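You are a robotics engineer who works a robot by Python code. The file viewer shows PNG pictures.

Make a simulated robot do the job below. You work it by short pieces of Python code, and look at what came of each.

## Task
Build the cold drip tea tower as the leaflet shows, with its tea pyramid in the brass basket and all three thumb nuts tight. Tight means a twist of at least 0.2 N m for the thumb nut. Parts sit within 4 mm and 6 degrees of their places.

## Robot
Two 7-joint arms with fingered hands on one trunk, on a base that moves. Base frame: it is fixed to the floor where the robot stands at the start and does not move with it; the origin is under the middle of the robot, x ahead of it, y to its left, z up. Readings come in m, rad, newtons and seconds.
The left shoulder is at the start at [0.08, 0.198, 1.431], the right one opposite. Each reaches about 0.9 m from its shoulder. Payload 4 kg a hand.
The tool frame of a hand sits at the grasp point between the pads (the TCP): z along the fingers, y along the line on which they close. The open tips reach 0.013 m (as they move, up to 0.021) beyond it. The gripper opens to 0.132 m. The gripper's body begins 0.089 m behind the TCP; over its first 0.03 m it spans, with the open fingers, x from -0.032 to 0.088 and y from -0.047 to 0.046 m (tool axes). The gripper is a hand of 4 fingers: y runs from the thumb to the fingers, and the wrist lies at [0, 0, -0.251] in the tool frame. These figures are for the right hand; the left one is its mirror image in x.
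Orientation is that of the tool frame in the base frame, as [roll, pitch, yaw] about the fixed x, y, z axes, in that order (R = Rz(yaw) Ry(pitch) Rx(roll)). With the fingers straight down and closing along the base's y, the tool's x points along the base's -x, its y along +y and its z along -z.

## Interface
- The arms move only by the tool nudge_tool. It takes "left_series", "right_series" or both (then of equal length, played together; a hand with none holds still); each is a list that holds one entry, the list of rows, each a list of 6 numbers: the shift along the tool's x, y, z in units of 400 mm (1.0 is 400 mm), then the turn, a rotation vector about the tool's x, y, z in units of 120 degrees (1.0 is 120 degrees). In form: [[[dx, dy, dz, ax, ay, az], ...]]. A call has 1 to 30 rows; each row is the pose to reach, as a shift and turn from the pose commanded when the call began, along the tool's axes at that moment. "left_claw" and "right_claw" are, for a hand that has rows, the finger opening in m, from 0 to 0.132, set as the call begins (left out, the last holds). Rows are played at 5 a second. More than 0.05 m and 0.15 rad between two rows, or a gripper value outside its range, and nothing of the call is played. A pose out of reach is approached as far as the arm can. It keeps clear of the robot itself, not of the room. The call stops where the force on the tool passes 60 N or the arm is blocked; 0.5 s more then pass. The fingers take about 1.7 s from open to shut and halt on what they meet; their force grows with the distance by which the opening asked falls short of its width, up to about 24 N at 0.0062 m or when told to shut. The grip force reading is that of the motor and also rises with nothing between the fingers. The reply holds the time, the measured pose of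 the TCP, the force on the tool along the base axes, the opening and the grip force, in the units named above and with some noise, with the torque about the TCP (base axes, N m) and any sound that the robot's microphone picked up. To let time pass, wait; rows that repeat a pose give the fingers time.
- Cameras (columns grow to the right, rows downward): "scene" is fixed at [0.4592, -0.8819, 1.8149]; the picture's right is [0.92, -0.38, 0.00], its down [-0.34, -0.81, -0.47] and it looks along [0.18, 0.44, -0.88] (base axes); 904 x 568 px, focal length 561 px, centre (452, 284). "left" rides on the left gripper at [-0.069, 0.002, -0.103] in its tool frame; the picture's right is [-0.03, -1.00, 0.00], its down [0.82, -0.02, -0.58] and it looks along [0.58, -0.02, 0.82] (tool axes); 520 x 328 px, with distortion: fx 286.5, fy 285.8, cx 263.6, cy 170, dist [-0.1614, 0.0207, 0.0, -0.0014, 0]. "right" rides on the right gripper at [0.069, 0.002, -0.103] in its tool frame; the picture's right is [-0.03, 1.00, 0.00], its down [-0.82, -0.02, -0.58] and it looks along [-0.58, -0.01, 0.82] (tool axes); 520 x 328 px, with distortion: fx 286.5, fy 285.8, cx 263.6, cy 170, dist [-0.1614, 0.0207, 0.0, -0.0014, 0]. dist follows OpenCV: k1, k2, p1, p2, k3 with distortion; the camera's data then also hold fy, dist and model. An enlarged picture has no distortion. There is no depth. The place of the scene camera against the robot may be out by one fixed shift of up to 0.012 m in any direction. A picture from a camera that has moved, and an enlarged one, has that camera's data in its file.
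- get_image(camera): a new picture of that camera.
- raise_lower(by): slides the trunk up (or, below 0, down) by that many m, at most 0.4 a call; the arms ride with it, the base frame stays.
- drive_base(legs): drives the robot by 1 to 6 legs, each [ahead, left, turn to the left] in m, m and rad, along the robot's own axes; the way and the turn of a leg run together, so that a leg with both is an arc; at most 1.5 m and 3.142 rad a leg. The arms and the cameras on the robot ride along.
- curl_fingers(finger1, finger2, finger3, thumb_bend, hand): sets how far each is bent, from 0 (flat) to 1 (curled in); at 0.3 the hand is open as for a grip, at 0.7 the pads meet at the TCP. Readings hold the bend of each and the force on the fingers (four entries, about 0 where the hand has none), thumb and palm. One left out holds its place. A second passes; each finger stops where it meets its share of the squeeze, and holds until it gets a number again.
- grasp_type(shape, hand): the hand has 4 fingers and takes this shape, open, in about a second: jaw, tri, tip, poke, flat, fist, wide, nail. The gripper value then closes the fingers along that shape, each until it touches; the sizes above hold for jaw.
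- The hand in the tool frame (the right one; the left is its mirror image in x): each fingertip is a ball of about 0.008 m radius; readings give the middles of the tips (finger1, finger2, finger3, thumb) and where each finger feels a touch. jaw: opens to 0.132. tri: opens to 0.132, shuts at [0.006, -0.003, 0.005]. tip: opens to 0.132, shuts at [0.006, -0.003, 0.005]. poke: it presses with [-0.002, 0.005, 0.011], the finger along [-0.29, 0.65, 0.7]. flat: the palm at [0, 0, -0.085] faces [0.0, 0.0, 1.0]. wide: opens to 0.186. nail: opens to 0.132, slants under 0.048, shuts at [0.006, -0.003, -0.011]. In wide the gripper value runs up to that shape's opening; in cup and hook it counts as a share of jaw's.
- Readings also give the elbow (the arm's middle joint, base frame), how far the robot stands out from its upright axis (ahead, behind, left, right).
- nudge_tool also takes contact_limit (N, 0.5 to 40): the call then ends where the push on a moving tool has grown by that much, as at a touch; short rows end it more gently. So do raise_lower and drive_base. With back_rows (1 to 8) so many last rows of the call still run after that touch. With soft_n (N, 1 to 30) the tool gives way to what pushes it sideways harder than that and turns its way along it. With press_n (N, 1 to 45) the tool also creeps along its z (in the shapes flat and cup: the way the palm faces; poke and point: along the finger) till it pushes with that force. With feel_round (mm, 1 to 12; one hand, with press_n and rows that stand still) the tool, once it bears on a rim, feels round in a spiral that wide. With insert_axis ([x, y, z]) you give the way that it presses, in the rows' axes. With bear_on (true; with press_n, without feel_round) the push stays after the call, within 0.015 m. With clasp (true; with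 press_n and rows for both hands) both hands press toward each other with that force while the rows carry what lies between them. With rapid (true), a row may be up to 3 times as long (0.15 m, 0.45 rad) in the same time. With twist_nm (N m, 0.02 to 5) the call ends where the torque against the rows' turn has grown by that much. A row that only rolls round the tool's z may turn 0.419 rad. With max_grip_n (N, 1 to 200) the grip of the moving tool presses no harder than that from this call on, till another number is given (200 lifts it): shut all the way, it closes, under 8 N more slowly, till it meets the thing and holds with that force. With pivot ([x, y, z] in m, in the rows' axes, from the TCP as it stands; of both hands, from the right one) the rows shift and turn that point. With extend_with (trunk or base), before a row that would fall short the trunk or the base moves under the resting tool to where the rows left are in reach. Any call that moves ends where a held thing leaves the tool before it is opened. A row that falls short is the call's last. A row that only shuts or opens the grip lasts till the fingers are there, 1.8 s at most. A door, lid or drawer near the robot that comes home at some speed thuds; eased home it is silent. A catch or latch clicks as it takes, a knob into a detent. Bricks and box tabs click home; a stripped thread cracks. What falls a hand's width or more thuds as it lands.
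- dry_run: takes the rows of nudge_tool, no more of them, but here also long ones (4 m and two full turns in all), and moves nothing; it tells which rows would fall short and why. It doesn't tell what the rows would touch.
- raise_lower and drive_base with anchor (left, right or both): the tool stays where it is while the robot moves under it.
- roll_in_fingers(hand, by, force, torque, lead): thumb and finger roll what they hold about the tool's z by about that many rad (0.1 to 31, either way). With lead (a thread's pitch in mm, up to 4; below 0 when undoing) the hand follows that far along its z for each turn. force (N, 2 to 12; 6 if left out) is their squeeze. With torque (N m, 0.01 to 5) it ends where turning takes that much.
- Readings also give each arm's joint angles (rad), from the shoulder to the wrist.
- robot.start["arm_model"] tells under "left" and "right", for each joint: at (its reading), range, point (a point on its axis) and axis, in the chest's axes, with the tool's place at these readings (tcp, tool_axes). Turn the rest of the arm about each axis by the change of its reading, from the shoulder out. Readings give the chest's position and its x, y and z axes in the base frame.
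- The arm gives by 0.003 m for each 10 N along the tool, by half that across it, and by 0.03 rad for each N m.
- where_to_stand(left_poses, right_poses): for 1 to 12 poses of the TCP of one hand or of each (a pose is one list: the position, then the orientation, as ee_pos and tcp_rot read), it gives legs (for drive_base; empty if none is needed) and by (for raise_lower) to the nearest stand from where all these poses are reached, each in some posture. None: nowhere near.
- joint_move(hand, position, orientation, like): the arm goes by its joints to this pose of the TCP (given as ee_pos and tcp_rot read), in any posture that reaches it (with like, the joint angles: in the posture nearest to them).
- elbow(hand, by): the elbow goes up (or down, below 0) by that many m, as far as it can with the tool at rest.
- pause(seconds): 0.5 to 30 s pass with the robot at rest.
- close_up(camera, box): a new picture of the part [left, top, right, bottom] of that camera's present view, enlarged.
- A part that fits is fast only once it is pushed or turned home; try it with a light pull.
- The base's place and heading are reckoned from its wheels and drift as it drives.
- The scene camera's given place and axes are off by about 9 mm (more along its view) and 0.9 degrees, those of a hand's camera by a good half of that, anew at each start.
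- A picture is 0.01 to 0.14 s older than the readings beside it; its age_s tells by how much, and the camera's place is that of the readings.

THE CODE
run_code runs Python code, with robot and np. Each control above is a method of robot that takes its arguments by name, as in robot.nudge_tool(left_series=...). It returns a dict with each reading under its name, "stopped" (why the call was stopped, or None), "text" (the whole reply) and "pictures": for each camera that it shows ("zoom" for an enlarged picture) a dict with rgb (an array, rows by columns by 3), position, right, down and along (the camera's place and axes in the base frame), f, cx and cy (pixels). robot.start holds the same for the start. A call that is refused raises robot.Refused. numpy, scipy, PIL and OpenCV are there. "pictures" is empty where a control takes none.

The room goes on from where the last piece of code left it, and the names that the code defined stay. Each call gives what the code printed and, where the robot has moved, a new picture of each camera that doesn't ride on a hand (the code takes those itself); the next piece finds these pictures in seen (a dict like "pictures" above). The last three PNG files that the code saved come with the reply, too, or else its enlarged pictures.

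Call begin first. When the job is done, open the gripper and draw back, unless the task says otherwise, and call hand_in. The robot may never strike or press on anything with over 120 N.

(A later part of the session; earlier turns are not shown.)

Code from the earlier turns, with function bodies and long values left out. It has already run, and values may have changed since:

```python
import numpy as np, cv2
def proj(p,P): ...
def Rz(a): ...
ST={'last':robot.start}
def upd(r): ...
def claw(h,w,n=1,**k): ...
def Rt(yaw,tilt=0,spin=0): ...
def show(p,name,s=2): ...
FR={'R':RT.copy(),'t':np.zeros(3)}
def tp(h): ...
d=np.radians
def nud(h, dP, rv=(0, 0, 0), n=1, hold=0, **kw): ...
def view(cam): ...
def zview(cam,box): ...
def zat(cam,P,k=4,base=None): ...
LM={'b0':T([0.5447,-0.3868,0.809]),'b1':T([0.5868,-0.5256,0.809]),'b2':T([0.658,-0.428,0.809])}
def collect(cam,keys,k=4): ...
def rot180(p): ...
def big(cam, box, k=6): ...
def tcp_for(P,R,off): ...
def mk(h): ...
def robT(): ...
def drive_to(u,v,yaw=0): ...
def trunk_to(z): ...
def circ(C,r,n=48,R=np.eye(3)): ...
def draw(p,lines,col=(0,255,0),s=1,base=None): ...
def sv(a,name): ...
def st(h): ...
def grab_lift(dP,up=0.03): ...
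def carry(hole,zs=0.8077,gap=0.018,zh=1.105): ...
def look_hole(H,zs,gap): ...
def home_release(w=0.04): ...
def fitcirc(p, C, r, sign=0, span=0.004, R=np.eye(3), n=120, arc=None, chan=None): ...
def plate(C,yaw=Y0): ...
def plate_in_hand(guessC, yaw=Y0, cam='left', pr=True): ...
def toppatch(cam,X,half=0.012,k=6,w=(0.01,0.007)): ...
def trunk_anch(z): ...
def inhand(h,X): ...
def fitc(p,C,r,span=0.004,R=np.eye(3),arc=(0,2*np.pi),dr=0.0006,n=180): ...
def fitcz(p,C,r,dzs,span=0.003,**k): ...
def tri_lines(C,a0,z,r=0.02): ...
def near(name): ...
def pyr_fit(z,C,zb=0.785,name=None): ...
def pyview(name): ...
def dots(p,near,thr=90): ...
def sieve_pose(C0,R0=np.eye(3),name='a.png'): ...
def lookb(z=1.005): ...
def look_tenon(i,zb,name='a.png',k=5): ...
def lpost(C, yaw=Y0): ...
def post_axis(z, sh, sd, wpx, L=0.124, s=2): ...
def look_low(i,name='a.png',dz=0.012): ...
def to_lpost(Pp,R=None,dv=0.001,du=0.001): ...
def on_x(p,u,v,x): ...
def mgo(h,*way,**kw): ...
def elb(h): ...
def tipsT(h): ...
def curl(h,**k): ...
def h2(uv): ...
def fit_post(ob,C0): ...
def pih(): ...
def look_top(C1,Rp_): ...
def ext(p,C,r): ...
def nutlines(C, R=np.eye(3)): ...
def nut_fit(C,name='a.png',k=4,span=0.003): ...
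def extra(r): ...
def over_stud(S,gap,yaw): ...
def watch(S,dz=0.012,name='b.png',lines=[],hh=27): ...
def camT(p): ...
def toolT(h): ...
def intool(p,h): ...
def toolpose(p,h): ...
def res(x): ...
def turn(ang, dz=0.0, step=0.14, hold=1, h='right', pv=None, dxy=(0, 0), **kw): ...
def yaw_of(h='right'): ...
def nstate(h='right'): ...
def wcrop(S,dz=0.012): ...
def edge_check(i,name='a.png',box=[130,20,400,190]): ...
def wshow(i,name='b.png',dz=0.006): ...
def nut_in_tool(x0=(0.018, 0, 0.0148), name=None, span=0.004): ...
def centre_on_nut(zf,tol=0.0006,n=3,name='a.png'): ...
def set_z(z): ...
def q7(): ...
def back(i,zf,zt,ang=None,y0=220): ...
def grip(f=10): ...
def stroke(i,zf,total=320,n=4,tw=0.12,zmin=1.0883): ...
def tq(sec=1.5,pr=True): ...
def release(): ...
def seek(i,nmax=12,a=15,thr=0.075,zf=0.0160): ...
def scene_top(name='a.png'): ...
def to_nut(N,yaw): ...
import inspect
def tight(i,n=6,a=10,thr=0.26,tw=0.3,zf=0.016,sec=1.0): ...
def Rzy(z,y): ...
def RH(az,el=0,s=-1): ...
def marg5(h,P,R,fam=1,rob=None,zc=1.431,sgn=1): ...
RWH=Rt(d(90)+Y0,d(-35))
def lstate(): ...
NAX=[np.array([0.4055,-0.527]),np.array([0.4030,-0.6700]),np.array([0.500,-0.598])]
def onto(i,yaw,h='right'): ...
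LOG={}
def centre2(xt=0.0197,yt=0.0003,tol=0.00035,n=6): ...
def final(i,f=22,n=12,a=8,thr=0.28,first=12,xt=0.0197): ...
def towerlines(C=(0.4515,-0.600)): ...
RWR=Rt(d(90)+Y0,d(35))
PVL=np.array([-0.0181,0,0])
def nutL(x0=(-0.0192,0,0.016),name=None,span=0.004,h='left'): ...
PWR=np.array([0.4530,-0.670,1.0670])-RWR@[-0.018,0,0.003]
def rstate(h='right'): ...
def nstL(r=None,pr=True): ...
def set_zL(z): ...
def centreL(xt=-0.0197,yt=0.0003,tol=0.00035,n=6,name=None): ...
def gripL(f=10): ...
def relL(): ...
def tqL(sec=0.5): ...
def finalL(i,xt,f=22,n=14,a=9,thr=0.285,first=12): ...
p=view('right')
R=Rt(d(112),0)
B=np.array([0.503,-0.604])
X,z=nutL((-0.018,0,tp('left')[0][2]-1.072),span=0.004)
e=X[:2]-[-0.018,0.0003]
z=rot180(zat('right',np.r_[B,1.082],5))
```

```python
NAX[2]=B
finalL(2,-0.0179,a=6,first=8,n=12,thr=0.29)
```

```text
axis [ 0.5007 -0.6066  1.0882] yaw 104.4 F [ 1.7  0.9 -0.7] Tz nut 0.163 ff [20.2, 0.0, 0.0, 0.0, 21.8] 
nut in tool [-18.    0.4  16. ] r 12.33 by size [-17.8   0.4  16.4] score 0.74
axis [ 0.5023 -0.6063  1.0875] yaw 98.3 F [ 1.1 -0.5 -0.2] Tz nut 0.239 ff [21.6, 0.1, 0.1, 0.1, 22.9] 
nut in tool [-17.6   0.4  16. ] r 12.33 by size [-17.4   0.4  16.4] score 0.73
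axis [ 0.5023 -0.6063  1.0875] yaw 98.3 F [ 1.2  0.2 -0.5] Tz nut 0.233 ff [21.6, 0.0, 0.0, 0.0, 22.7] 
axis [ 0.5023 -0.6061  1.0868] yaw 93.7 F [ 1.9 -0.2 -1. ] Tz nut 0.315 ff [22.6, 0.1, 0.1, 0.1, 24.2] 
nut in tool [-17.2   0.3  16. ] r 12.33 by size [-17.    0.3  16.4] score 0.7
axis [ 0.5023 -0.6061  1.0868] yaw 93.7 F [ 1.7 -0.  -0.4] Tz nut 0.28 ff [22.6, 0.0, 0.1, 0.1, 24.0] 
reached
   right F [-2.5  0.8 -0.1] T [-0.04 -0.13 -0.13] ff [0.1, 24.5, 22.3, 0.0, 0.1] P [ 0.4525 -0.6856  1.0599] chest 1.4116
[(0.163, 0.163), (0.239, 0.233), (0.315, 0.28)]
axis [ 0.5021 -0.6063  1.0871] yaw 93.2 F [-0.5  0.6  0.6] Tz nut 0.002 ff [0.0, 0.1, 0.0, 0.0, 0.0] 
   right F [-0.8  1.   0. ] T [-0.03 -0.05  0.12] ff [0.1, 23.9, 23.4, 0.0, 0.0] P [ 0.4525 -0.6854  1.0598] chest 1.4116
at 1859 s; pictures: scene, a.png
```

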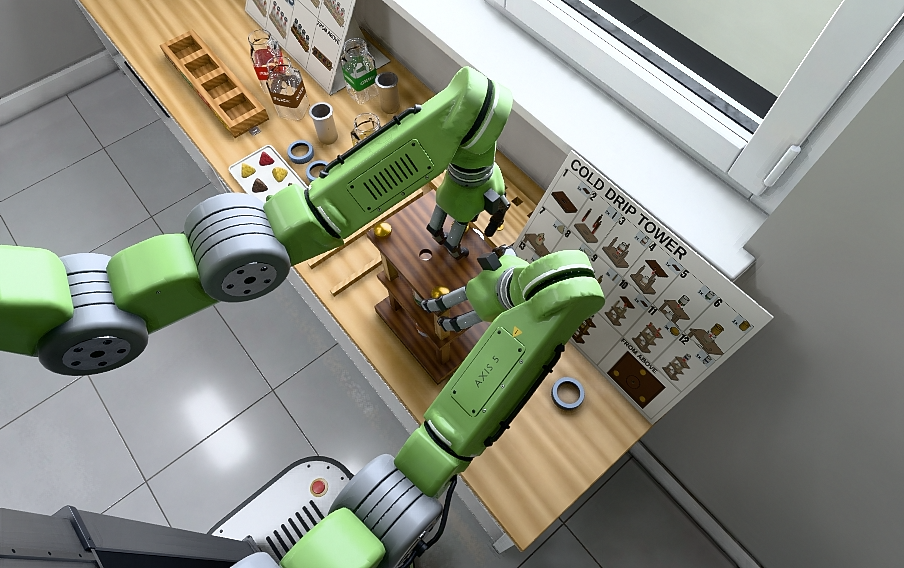

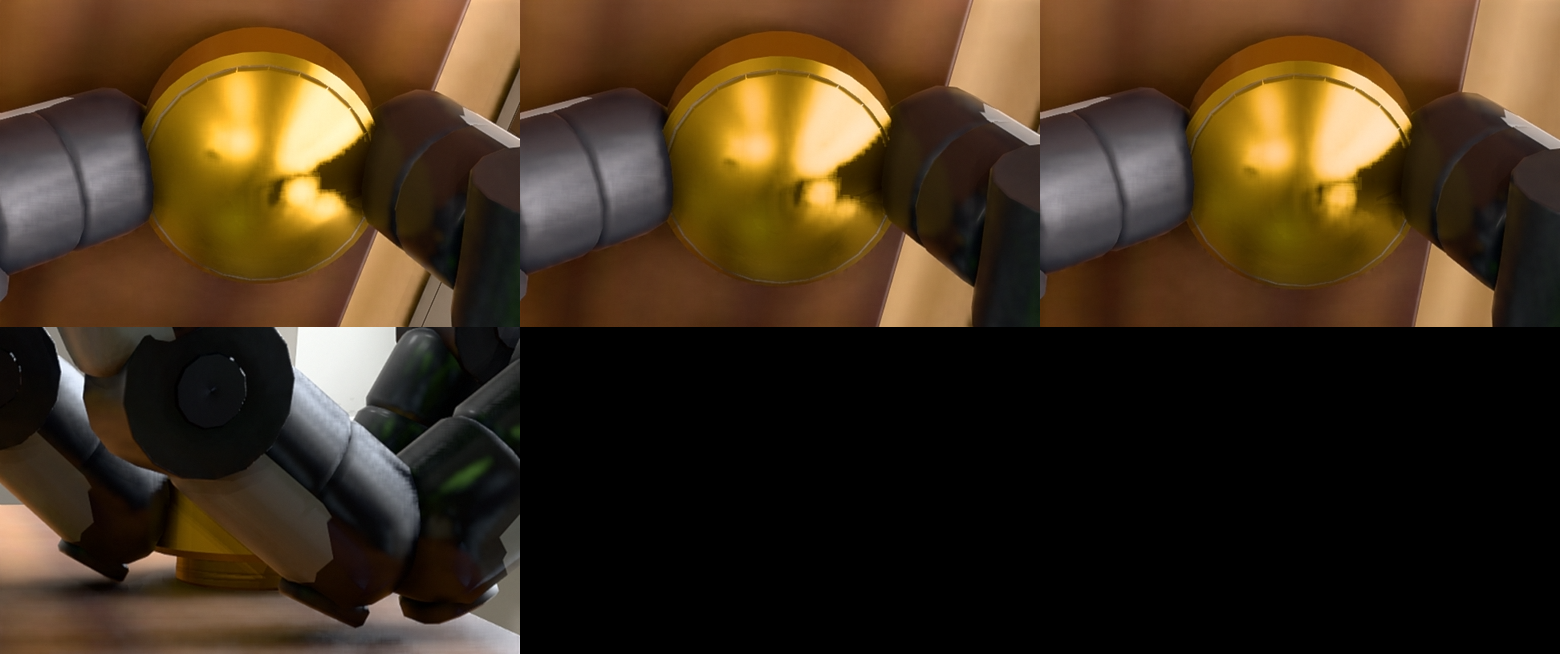

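```python
nud('left',[0,0,0.003],hold=1); nud('left',[0,0,0.035],n=4,contact_limit=5)
mgo('left',(np.array([0.50,-0.50,1.125]),Rt(d(92),d(-10))),(np.array([0.452,-0.39,1.06]),RWH),step=0.02,contact_limit=4); rstate()
for w in (0.116,0.122,0.126,0.130,0.134,0.140,0.155):
    r=claw('right',w,2); print(w,r['right_grip_width'],r['right_finger forces'][:5],(FR['R'].T@r['right_ft_force']).round(1))
mgo('right',(PWR-RWR@[0,0,0.035],RWR),(np.array([0.452,-0.80,1.06]),RWR),step=0.015,contact_limit=4)
upd(robot.grasp_type(shape='jaw',hand='right')); claw('left',0.132,6,max_grip_n=200)
p=zview('left',[130,0,390,300]); sv(draw(p,towerlines(),s=2),'b.png')
p=zview('right',[130,0,390,300]); sv(draw(p,towerlines(),s=2),'c.png')
z=big('scene',[350,180,520,390],5); sv(draw(z,towerlines()),'a.png')
```

```text
left at [ 0.451  -0.3891  1.0606] err mm [ 1.  -0.9 -0.6] deg [ 0.5  0.1 -0.1] F [0.1 0.1 0.3] w 0.0386
   right F [-1.3  0.3 -1. ] T [-0.02 -0.02  0.04] ff [0.1, 23.8, 23.5, 0.0, 0.0] P [ 0.4531 -0.6845  1.0584] chest 1.4112
0.116 0.1176 [0.0, 22.2, 21.6, 0.0, 0.0] [-1.   0.9 -0.2]
0.122 0.1226 [0.1, 19.7, 19.0, 0.0, 0.1] [-0.3  0.1  1.8]
0.126 0.1262 [0.0, 17.5, 16.7, 0.0, 0.0] [-0.5  0.8  2.7]
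0.13 0.1303 [0.0, 12.9, 11.4, 0.0, 0.1] [-1.5  0.9  1. ]
0.134 0.1317 [0.1, 2.3, 1.2, 0.0, 0.0] [-1.1  0.8  1.7]
0.14 0.1384 [0.0, 0.0, 0.0, 0.0, 0.0] [-0.2 -0.4 -0.6]
0.155 0.1558 [0.0, 0.0, 0.0, 0.0, 0.1] [ 0.   0.  -0.3]
right at [ 0.4531 -0.8005  1.0601] err mm [-1.1  0.5 -0.1] deg [ 0.2  0.1 -0.1] F [-1.1 -0.2 -0.2] w 0.1557
at 1891 s; pictures: scene, b.png, c.png, a.png
```

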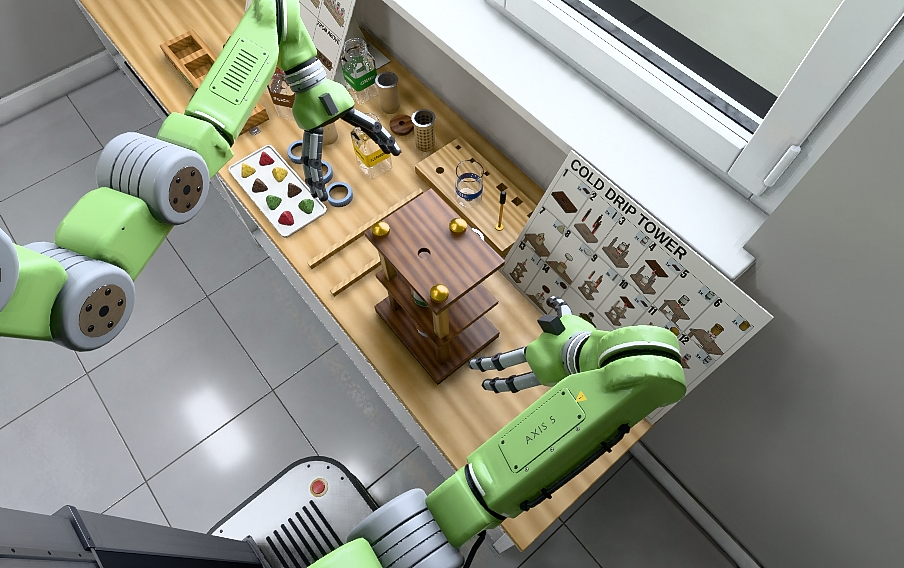

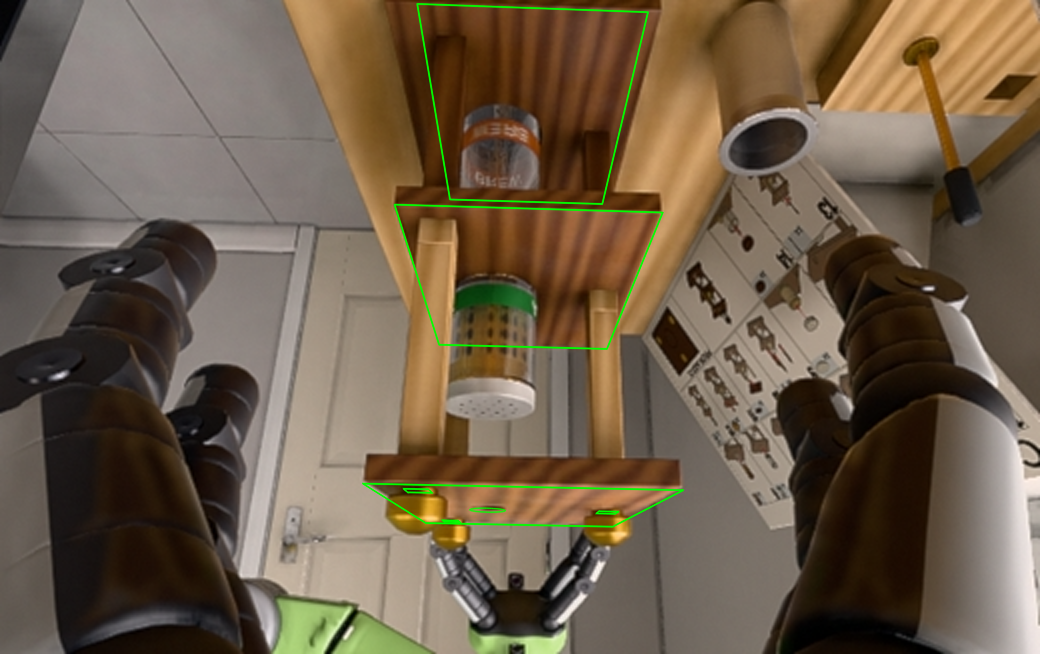

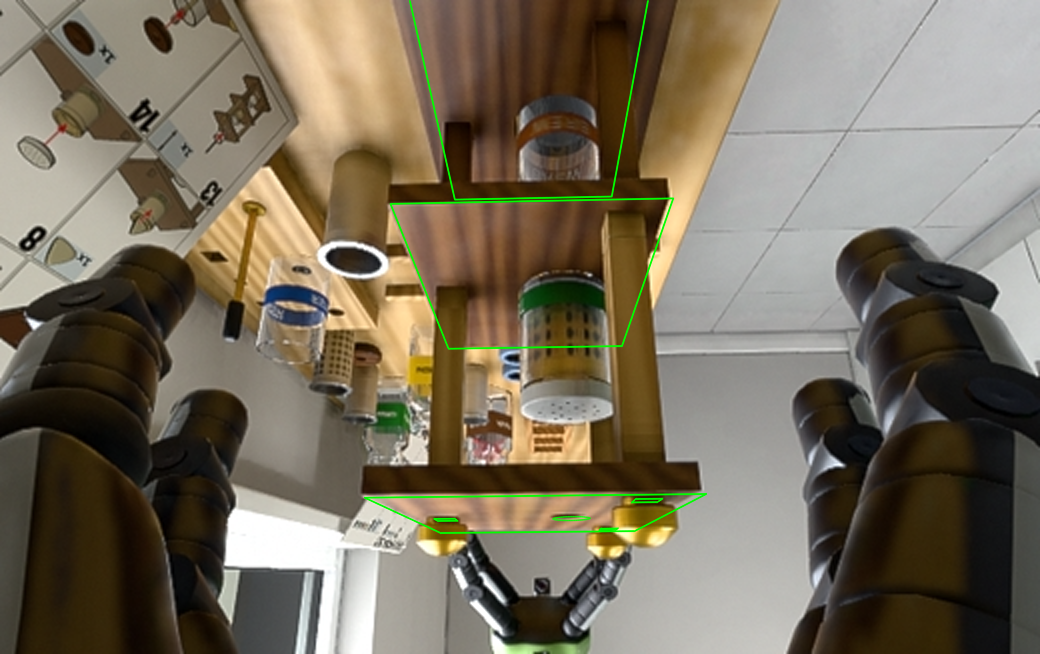

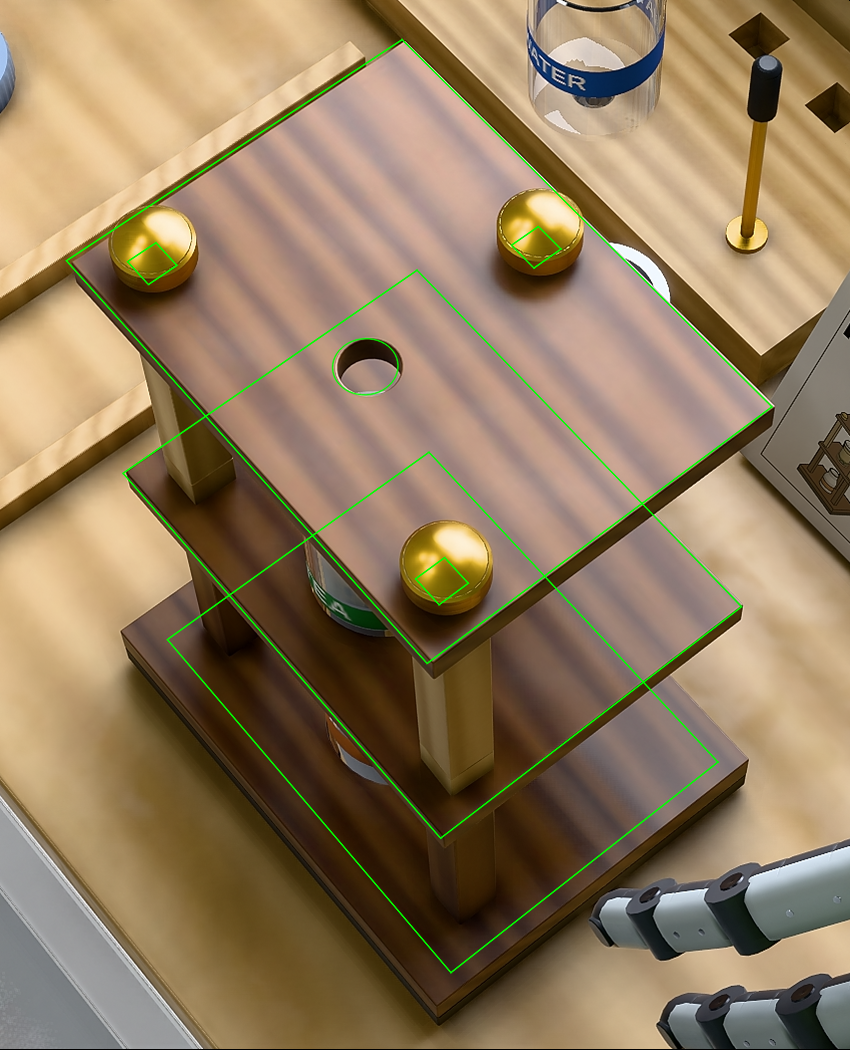

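```python
mgo('right',(np.array([0.43,-0.88,1.07]),Rt(d(88),d(40))),step=0.03)
mgo('left',(np.array([0.43,-0.38,1.10]),Rt(d(45),d(-10))),(np.array([0.42,-0.40,1.10]),Rt(d(0),d(25))),step=0.03)
r0=robT(); dd=Rz(-r0[2])@np.array([0.005-r0[0],-0.42-r0[1],0])
r=upd(robot.drive_base(legs=[[float(dd[0]),float(dd[1]),float(-r0[2])]],anchor='right')); print(r['stopped'],extra(r),robT(),tp('right')[0],tp('left')[0])
```

```text
right at [ 0.4296 -0.8804  1.0706] err mm [ 0.4  0.4 -0.6] deg [-0.  -0.3  0.3] F [ 0.2 -1.1 -0.2] w 0.132
left at [ 0.421  -0.401   1.0997] err mm [-1.   1.   0.3] deg [ 0.   0.3 -0. ] F [-0.5 -0.2 -0.3] w 0.1311
None cut short: leg 1 [-0.0303 -0.5149  0.0069] [ 0.4317 -0.8727  1.0714] [ 0.4869 -0.22    1.0999]
at 1903 s; pictures: scene
```

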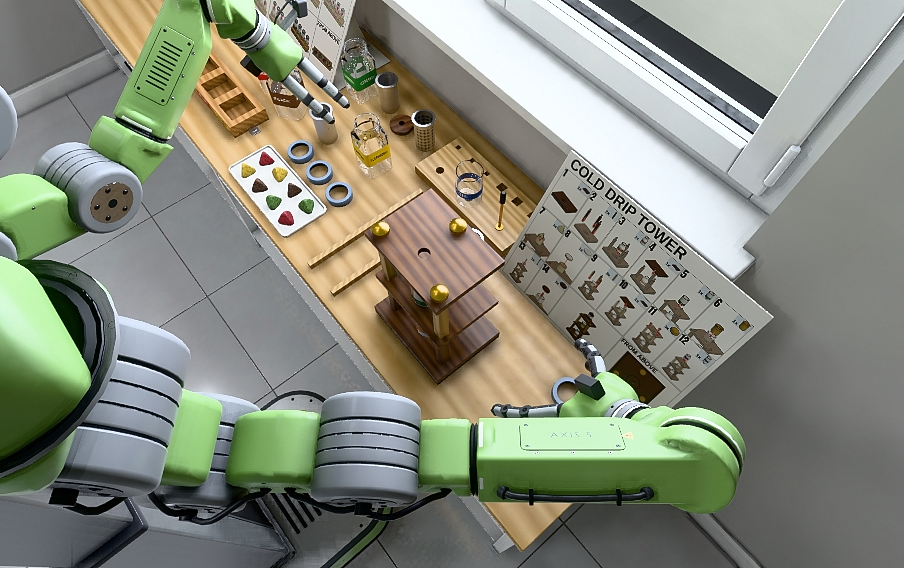

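```python
drive_to(0.005,-0.45,0); print(tp('right')[0],tp('left')[0],ST['last']['chest position'])
show(big('scene',[500,140,780,430],4),'a.png')
G=np.array([0.6859,-0.4209,0.8986])
for yaw,tilt in ((5,22),(-15,22),(0,10),(-10,0),(0,35)):
    print(yaw,tilt,'pick',[marg5('left',G-[0,0,0.013],Rt(d(yaw),d(tilt)),zc=zc)[0] for zc in (1.43,1.38,1.33,1.28)],
      'place',[[marg5('left',np.array([0.433,-0.601,z]),Rt(d(y2),d(tilt)),zc=1.43)[0] for z in (1.15,1.21)] for y2 in (yaw,-45,-70)])
```

```text
drive None  [ 0.0069 -0.4503  0.0059]
[ 0.4669 -0.805   1.071 ] [ 0.5277 -0.152   1.0964] [0.1412, -0.4215, 1.408]
5 22 pick [0.25, 0.33, 0.4, 0.49] place [[0.31, 0.19], [0.44, 0.22], [0.14, 0.03]]
-15 22 pick [0.09, 0.15, 0.26, 0.32] place [[0.41, 0.19], [0.44, 0.22], [0.14, 0.03]]
0 10 pick [-9, 0.23, 0.35, 0.46] place [[0.24, 0.07], [0.27, 0.08], [0.08, -0.04]]
-10 0 pick [-9, -9, -9, 0.34] place [[0.21, 0.1], [0.21, 0.1], [0.02, -0.08]]
0 35 pick [0.26, 0.31, 0.36, 0.43] place [[0.52, 0.36], [0.56, 0.49], [0.19, 0.19]]
at 1904 s; pictures: scene
```

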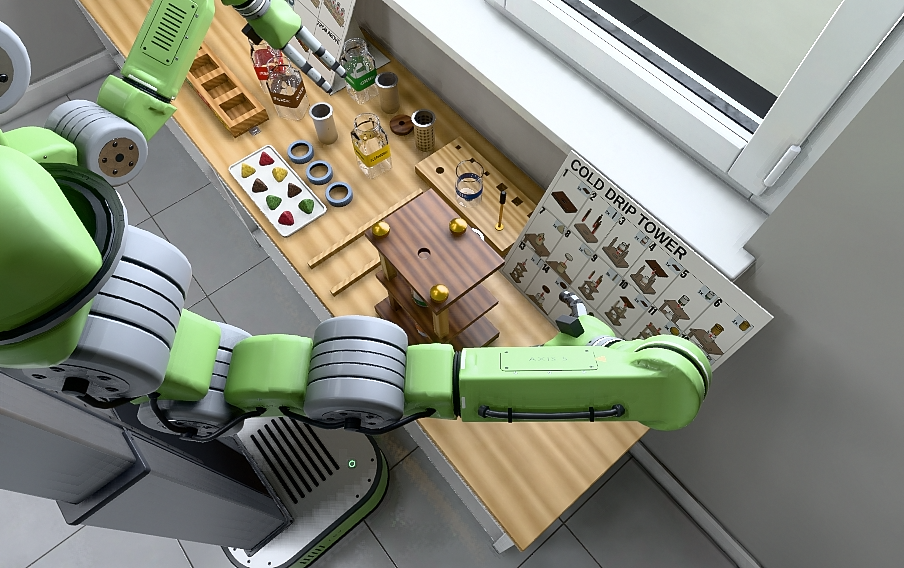

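```python
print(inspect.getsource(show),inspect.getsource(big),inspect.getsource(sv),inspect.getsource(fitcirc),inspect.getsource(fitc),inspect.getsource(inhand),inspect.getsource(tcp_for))
print(elb('right'),elb('left'))
mgo('left',(np.array([0.58,-0.30,1.06]),Rt(0,d(35))),(np.array([0.62,-0.37,1.02]),Rt(0,d(40))),step=0.03)
obs,ims=collect('left',['r0','r1','r2']); print([(o['key'],o['s'],o['X']-LM[o['key']]) for o in obs])
sv(np.concatenate(ims,1),'b.png')
p=zview('right',[0,0,260,164]); show(rot180(p),'a.png')
show(view('left'),'c.png')
```

```text
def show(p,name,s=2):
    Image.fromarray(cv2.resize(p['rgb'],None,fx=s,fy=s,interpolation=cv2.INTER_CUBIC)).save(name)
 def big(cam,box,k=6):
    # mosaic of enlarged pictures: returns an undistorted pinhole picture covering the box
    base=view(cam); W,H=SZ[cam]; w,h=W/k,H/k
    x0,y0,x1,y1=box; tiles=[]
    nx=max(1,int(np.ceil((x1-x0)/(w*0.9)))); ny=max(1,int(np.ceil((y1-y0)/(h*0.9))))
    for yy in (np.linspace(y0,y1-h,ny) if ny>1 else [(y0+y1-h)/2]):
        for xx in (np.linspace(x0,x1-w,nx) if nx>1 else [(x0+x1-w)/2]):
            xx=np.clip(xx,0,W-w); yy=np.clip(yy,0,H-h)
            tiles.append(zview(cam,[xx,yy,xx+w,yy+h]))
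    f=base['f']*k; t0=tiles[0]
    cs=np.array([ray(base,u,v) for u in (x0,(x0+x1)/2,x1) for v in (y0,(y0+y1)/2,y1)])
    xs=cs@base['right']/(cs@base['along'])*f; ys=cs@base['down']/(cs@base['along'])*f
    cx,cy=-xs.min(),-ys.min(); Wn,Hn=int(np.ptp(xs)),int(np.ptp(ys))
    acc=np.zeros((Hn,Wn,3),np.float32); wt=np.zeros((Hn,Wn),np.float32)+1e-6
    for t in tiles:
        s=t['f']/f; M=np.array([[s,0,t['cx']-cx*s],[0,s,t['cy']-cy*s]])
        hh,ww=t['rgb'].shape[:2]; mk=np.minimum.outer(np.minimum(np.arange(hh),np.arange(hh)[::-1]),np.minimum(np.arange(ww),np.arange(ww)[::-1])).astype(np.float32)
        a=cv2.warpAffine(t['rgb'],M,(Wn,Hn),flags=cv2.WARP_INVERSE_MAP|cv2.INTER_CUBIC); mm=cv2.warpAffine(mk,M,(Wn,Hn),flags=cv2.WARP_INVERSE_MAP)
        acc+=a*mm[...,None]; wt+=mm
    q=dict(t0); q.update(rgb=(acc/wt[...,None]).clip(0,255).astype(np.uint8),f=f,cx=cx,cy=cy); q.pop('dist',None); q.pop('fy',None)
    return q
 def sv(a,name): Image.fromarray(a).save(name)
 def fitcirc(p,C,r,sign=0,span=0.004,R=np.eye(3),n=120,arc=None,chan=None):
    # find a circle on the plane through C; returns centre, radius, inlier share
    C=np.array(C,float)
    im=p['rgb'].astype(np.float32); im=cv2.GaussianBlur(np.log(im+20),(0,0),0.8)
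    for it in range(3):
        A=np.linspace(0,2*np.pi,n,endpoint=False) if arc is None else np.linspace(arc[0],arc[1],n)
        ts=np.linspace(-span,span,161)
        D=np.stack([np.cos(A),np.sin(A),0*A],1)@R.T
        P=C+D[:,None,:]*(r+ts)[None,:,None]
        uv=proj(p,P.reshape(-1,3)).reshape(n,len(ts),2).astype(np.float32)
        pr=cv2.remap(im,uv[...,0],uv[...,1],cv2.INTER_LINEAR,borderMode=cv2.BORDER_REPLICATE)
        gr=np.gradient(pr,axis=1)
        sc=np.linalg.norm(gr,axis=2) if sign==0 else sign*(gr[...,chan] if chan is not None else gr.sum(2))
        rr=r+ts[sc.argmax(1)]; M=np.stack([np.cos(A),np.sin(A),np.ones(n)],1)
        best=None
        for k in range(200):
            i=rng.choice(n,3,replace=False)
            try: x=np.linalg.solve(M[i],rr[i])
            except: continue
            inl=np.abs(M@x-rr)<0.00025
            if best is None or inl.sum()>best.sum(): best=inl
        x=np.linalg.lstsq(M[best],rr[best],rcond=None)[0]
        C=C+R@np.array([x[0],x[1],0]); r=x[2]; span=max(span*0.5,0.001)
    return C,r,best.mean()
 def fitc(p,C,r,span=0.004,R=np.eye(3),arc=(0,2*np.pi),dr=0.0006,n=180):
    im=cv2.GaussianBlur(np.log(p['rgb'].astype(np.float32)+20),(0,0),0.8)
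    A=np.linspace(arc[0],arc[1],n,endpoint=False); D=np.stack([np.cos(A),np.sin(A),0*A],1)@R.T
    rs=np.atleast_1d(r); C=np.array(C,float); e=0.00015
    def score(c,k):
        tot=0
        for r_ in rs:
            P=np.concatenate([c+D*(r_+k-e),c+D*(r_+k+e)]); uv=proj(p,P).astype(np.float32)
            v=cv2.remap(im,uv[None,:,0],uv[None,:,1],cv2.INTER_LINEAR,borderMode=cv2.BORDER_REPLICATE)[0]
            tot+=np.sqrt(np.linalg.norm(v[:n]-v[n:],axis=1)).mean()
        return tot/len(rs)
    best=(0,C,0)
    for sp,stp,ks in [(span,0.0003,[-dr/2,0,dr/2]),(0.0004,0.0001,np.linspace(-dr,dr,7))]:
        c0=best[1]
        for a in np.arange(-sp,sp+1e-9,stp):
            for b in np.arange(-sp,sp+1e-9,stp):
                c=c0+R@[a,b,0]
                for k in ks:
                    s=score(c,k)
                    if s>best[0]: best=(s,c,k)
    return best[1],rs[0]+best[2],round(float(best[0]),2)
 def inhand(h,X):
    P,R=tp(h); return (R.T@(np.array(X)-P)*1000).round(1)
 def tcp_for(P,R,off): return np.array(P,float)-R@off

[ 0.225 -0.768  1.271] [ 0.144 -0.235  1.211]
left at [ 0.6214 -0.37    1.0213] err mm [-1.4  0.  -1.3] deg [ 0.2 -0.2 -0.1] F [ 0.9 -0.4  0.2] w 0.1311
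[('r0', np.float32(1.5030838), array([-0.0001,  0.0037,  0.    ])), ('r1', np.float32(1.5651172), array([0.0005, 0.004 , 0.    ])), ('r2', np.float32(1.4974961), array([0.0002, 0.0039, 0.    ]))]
at 1908 s; pictures: scene, b.png, a.png, c.png
```

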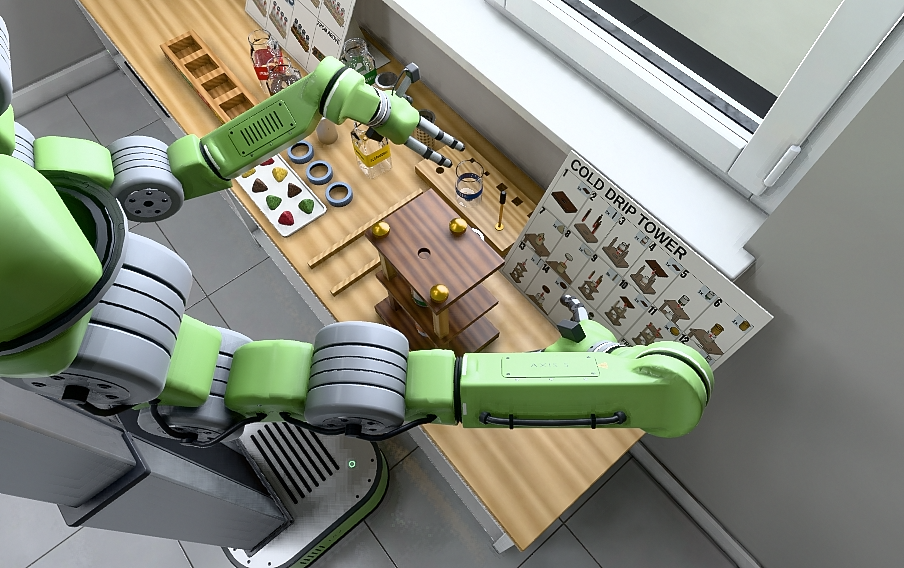

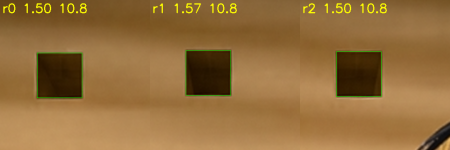

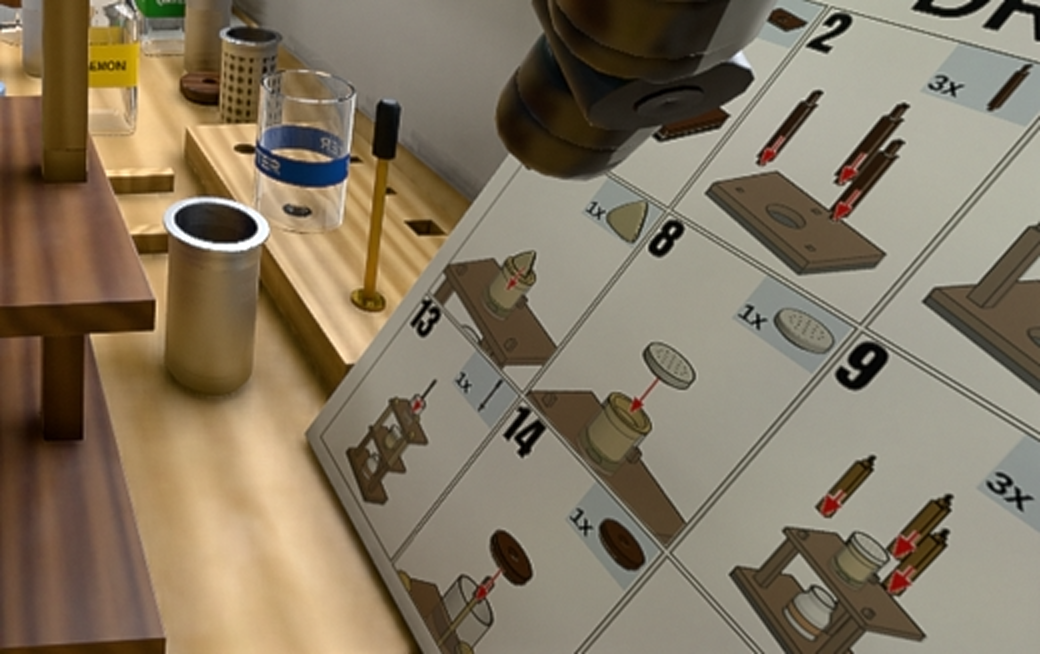

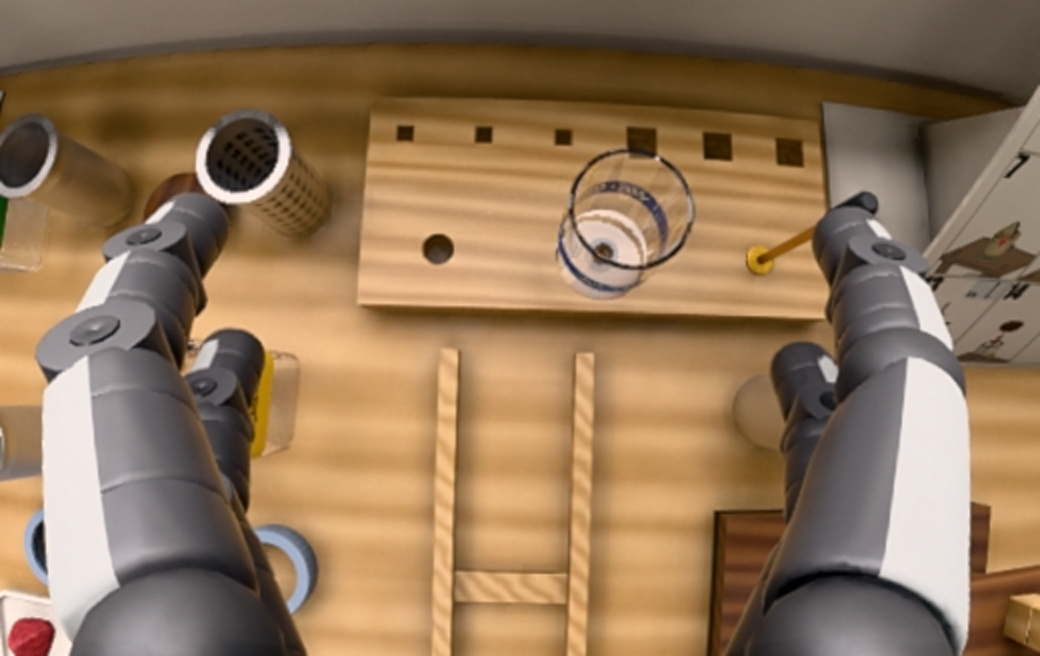

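```python
dd=np.mean([o['X']-LM[o['key']] for o in obs],0); FR['t']=FR['t']+FR['R']@np.array([dd[0],dd[1],0]); print(robT())
RG=Rt(d(-3),d(10))
mgo('left',(np.array([0.64,-0.41,1.06]),Rt(0,d(25))),step=0.03,claw=0.075)
trunk_to(1.32)
mgo('left',(np.array([0.66,-0.42,0.975]),Rt(0,d(18))),(G+[-0.004,0,0.035],RG),step=0.02,contact_limit=4)
z=zat('left',G,2.2); X,rr,s=fitc(z,G,0.027,span=0.004,dr=0.001); print(X,rr,s)
sv(draw(z,circ(X,rr),s=2),'a.png')
z=rot180(zat('right',G,3)); sv(draw(z,circ(G,0.027),s=2),'b.png')
```

```text
[ 0.0065 -0.4546  0.0059]
left at [ 0.6388 -0.4098  1.0616] err mm [ 1.2 -0.2 -1.6] deg [-0.   0.1  0.3] F [-0.2  0.3  0.4] w 0.0755
trunk None  1.3221
left at [ 0.6828 -0.4207  0.9339] err mm [-0.9 -0.2 -0.3] deg [ 0.1  0.  -0.2] F [-1.1 -0.1 -0.2] w 0.0754
[ 0.6855 -0.4232  0.8986] 0.026666666666666665 0.78
at 1915 s; pictures: scene, a.png, b.png
```

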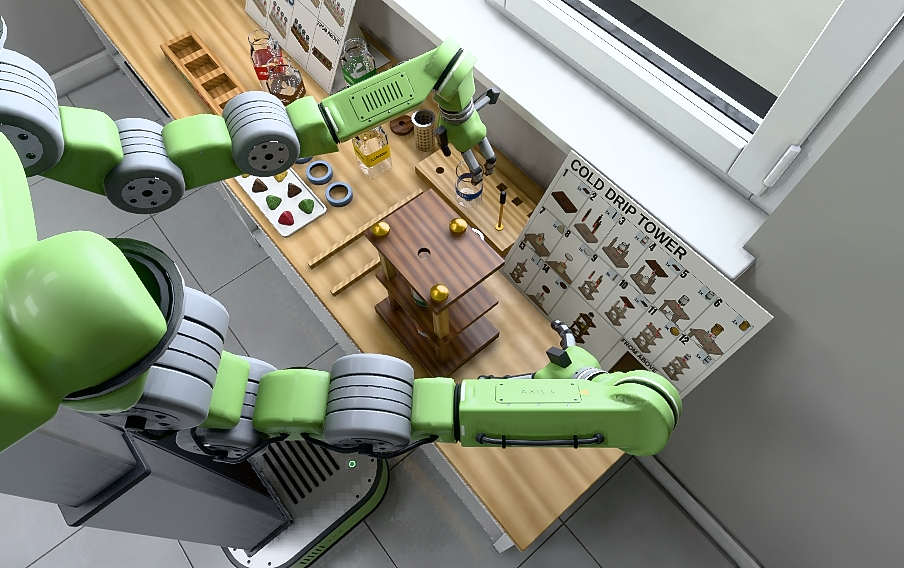

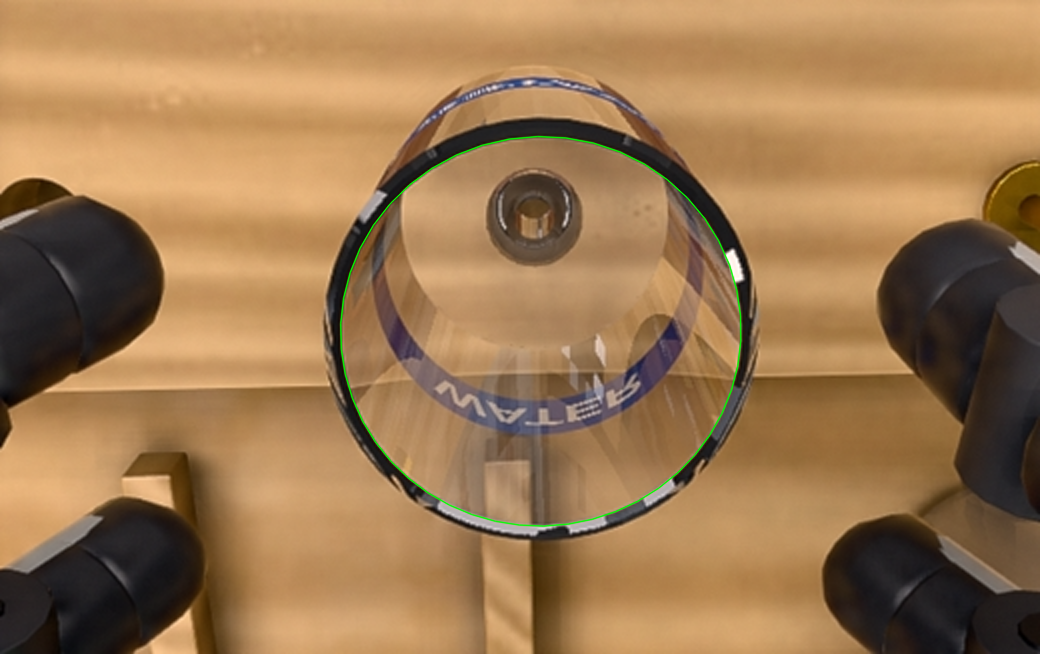

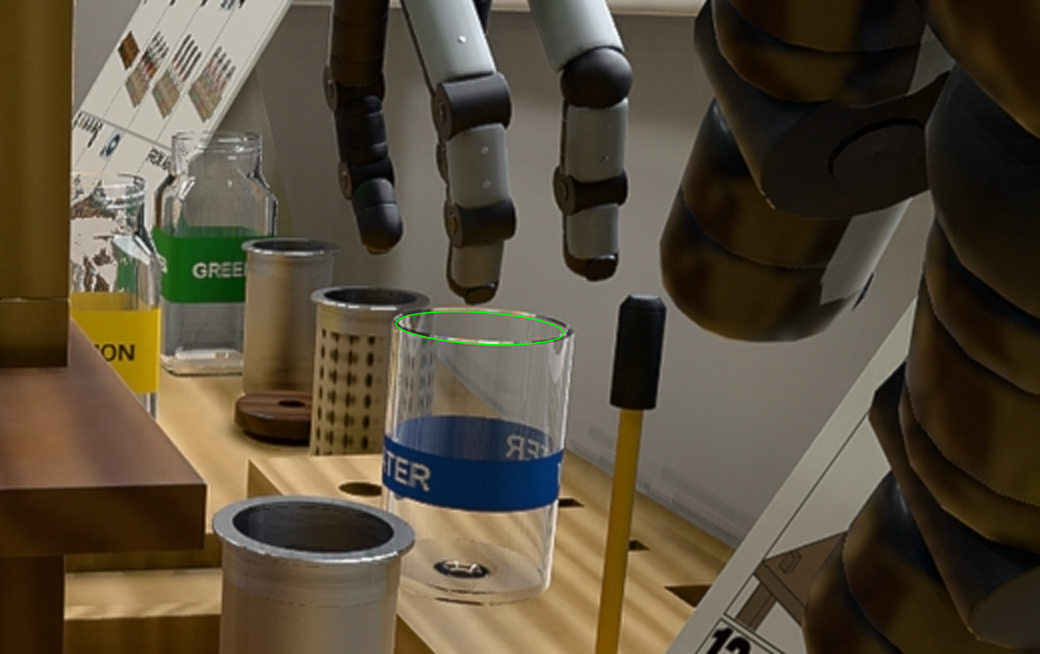

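```python
G=X.copy()
PG=G-[0,0,0.018]-RG@[0,0,0.005]
mgo('left',(np.r_[PG[:2],0.925],RG),(PG,RG),step=0.006,contact_limit=3,claw=0.068)
z=zat('left',G,1.8); X,rr,s=fitc(z,G,0.0267,span=0.004,dr=0.001); print(X,rr,s,inhand('left',X))
sv(draw(z,circ(X,rr),s=2),'a.png')
e=X-G; 
if np.abs(e).max()>0.0008: nud('left',[e[0],e[1],0],hold=2)
claw('left',0.056,2,max_grip_n=14); r=claw('left',0.0,7,max_grip_n=14); st('left')
z=rot180(zat('right',G,3)); sv(draw(z,circ(G,0.029),s=2),'b.png')
```

```text
left at [ 0.6847 -0.4239  0.8856] err mm [-0.1  0.8 -0.1] deg [ 0.  -0.  -0.2] F [ 0.1 -0.4  0.2] w 0.0683
[ 0.684  -0.4232  0.8986] 0.0267 0.87 [ -1.5   0.7 -12.9]
left P [ 0.6829 -0.4224  0.8843] F [0.7 0.6 0.1] T [-0.03  0.02 -0.01] w 0.0423 gf 14.7 ff [12.7, 11.7, 11.4, 0.0, 11.8, 0.0] bend [0.57, 0.59, 0.59, 0.57] tips [[-0.0178, 0.0288, 0.0049], [0.0178, 0.0271, 0.0061], [0.0188, -0.0266, 0.0048], [-0.0191, -0.0287, 0.0052]]  [('left_touch', [[-0.0165, 0.0248, 0.0052], [0.0152, 0.0224, 0.0046], [0.0157, -0.0231, 0.0055], [-0.016, -0.0243, 0.0045]])]
at 1922 s; pictures: scene, a.png, b.png
```

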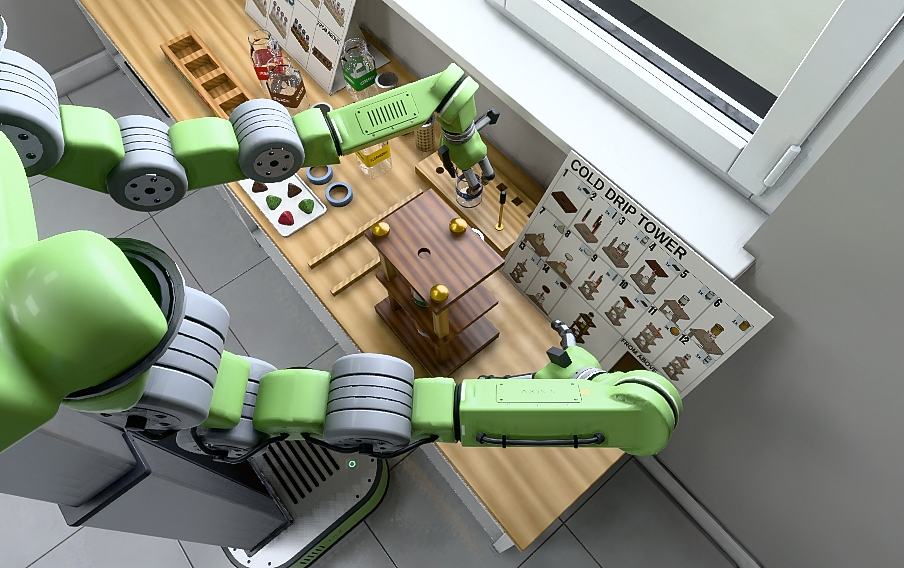

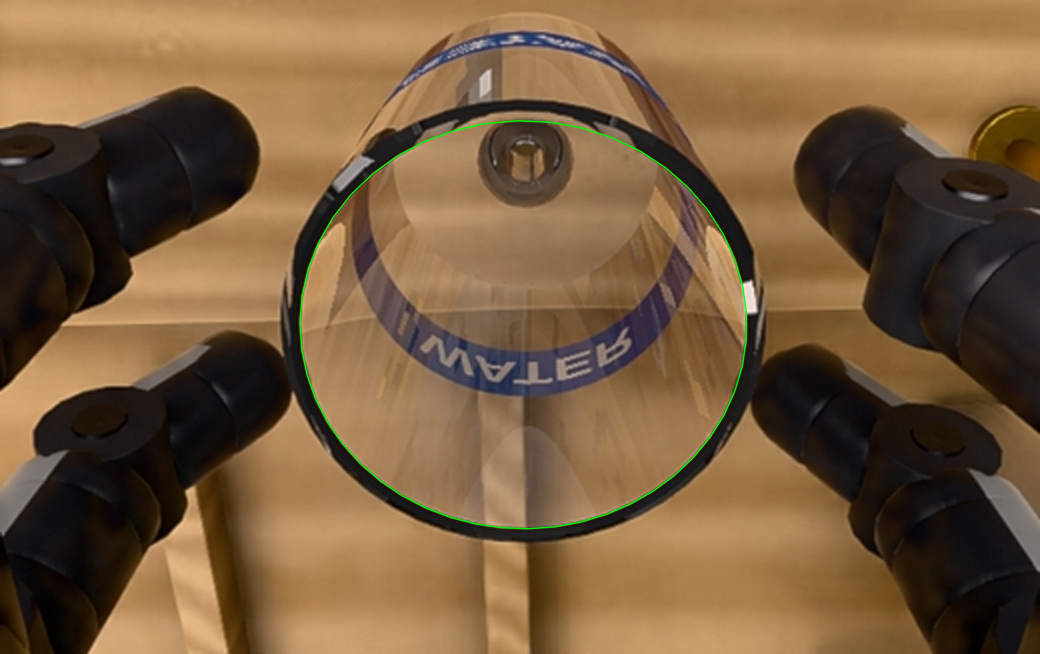

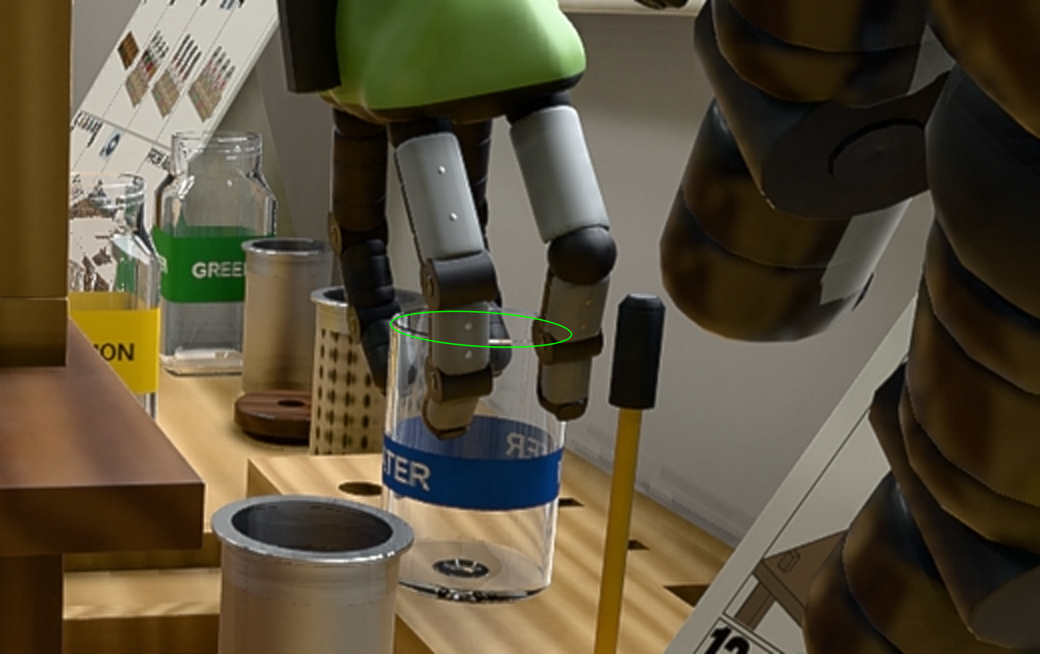

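```python
P0,R0=tp('left')
z=zat('left',G,1.8); X,rr,s=fitc(z,G,0.0267,span=0.003,dr=0.0005); 
Pz,Rz_=toolpose(z,'left')
RIM_T=Rz_.T@(X-Pz); UP_T=Rz_.T@np.array([0,0,1.]); print(RIM_T,UP_T)
def glass_in_hand(name=None):
    b=intool(view('left'),'left'); u,v=proj(b,RIM_T-UP_T*0.02); w,hh=520/1.8,328/1.8
    z=intool(zview('left',[u-w/2,max(0,v-hh/2),u+w/2,max(0,v-hh/2)+hh]),'left')
    Rn=np.c_[np.cross([0,1,0],UP_T)/np.linalg.norm(np.cross([0,1,0],UP_T)),np.cross(UP_T,np.cross([0,1,0],UP_T)/np.linalg.norm(np.cross([0,1,0],UP_T))),UP_T]
    X,rr,s=fitc(z,RIM_T,0.0267,span=0.003,dr=0.0005,R=Rn)
    X2,r2,s2=fitc(z,RIM_T-UP_T*0.088,0.0035,span=0.005,dr=0.001,R=Rn)
    if name: sv(draw(z,[(X+Rn@[rr*np.cos(a),rr*np.sin(a),0],X+Rn@[rr*np.cos(a+0.1),rr*np.sin(a+0.1),0]) for a in np.arange(0,6.3,0.1)]+[(X2+Rn@[r2*np.cos(a),r2*np.sin(a),0],X2+Rn@[r2*np.cos(a+0.3),r2*np.sin(a+0.3),0]) for a in np.arange(0,6.3,0.3)],s=2),name)
    print('rim',((X-RIM_T)@Rn*1000).round(1),round(rr*1000,1),'floor hole',((X2-RIM_T)@Rn*1000).round(1),round(r2*1000,1),s2); return X,X2
glass_in_hand('a.png')
nud('left',[0,0,0.036],n=9,hold=1,contact_limit=8); st('left')
glass_in_hand('c.png')
z=rot180(zat('right',G,3)); show(z,'b.png')
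```

```text
[-0.0046  0.0008 -0.0132] [-0.1736  0.0009 -0.9848]
rim [-0. -0. -0.] 26.9 floor hole [  1.1  -0.3 -88. ] 3.5 0.45
left P [ 0.6829 -0.4235  0.9198] F [ 0.1  0.3 -1.4] T [-0.04  0.    0.02] w 0.0423 gf 13.7 ff [13.1, 11.9, 12.0, 0.1, 11.9, 0.1] bend [0.57, 0.59, 0.59, 0.57] tips [[-0.0178, 0.0288, 0.0049], [0.0178, 0.0271, 0.0061], [0.0188, -0.0266, 0.0048], [-0.0191, -0.0287, 0.0052]]  [('left_touch', [[-0.0168, 0.0252, 0.0039], [0.0153, 0.0232, 0.0045], [0.0163, -0.0232, 0.0056], [-0.016, -0.025, 0.0042]])]
rim [-0.1 -0.   0. ] 26.7 floor hole [  4.6   0.3 -88. ] 2.5 0.56
at 1924 s; pictures: scene, a.png, c.png, b.png
```

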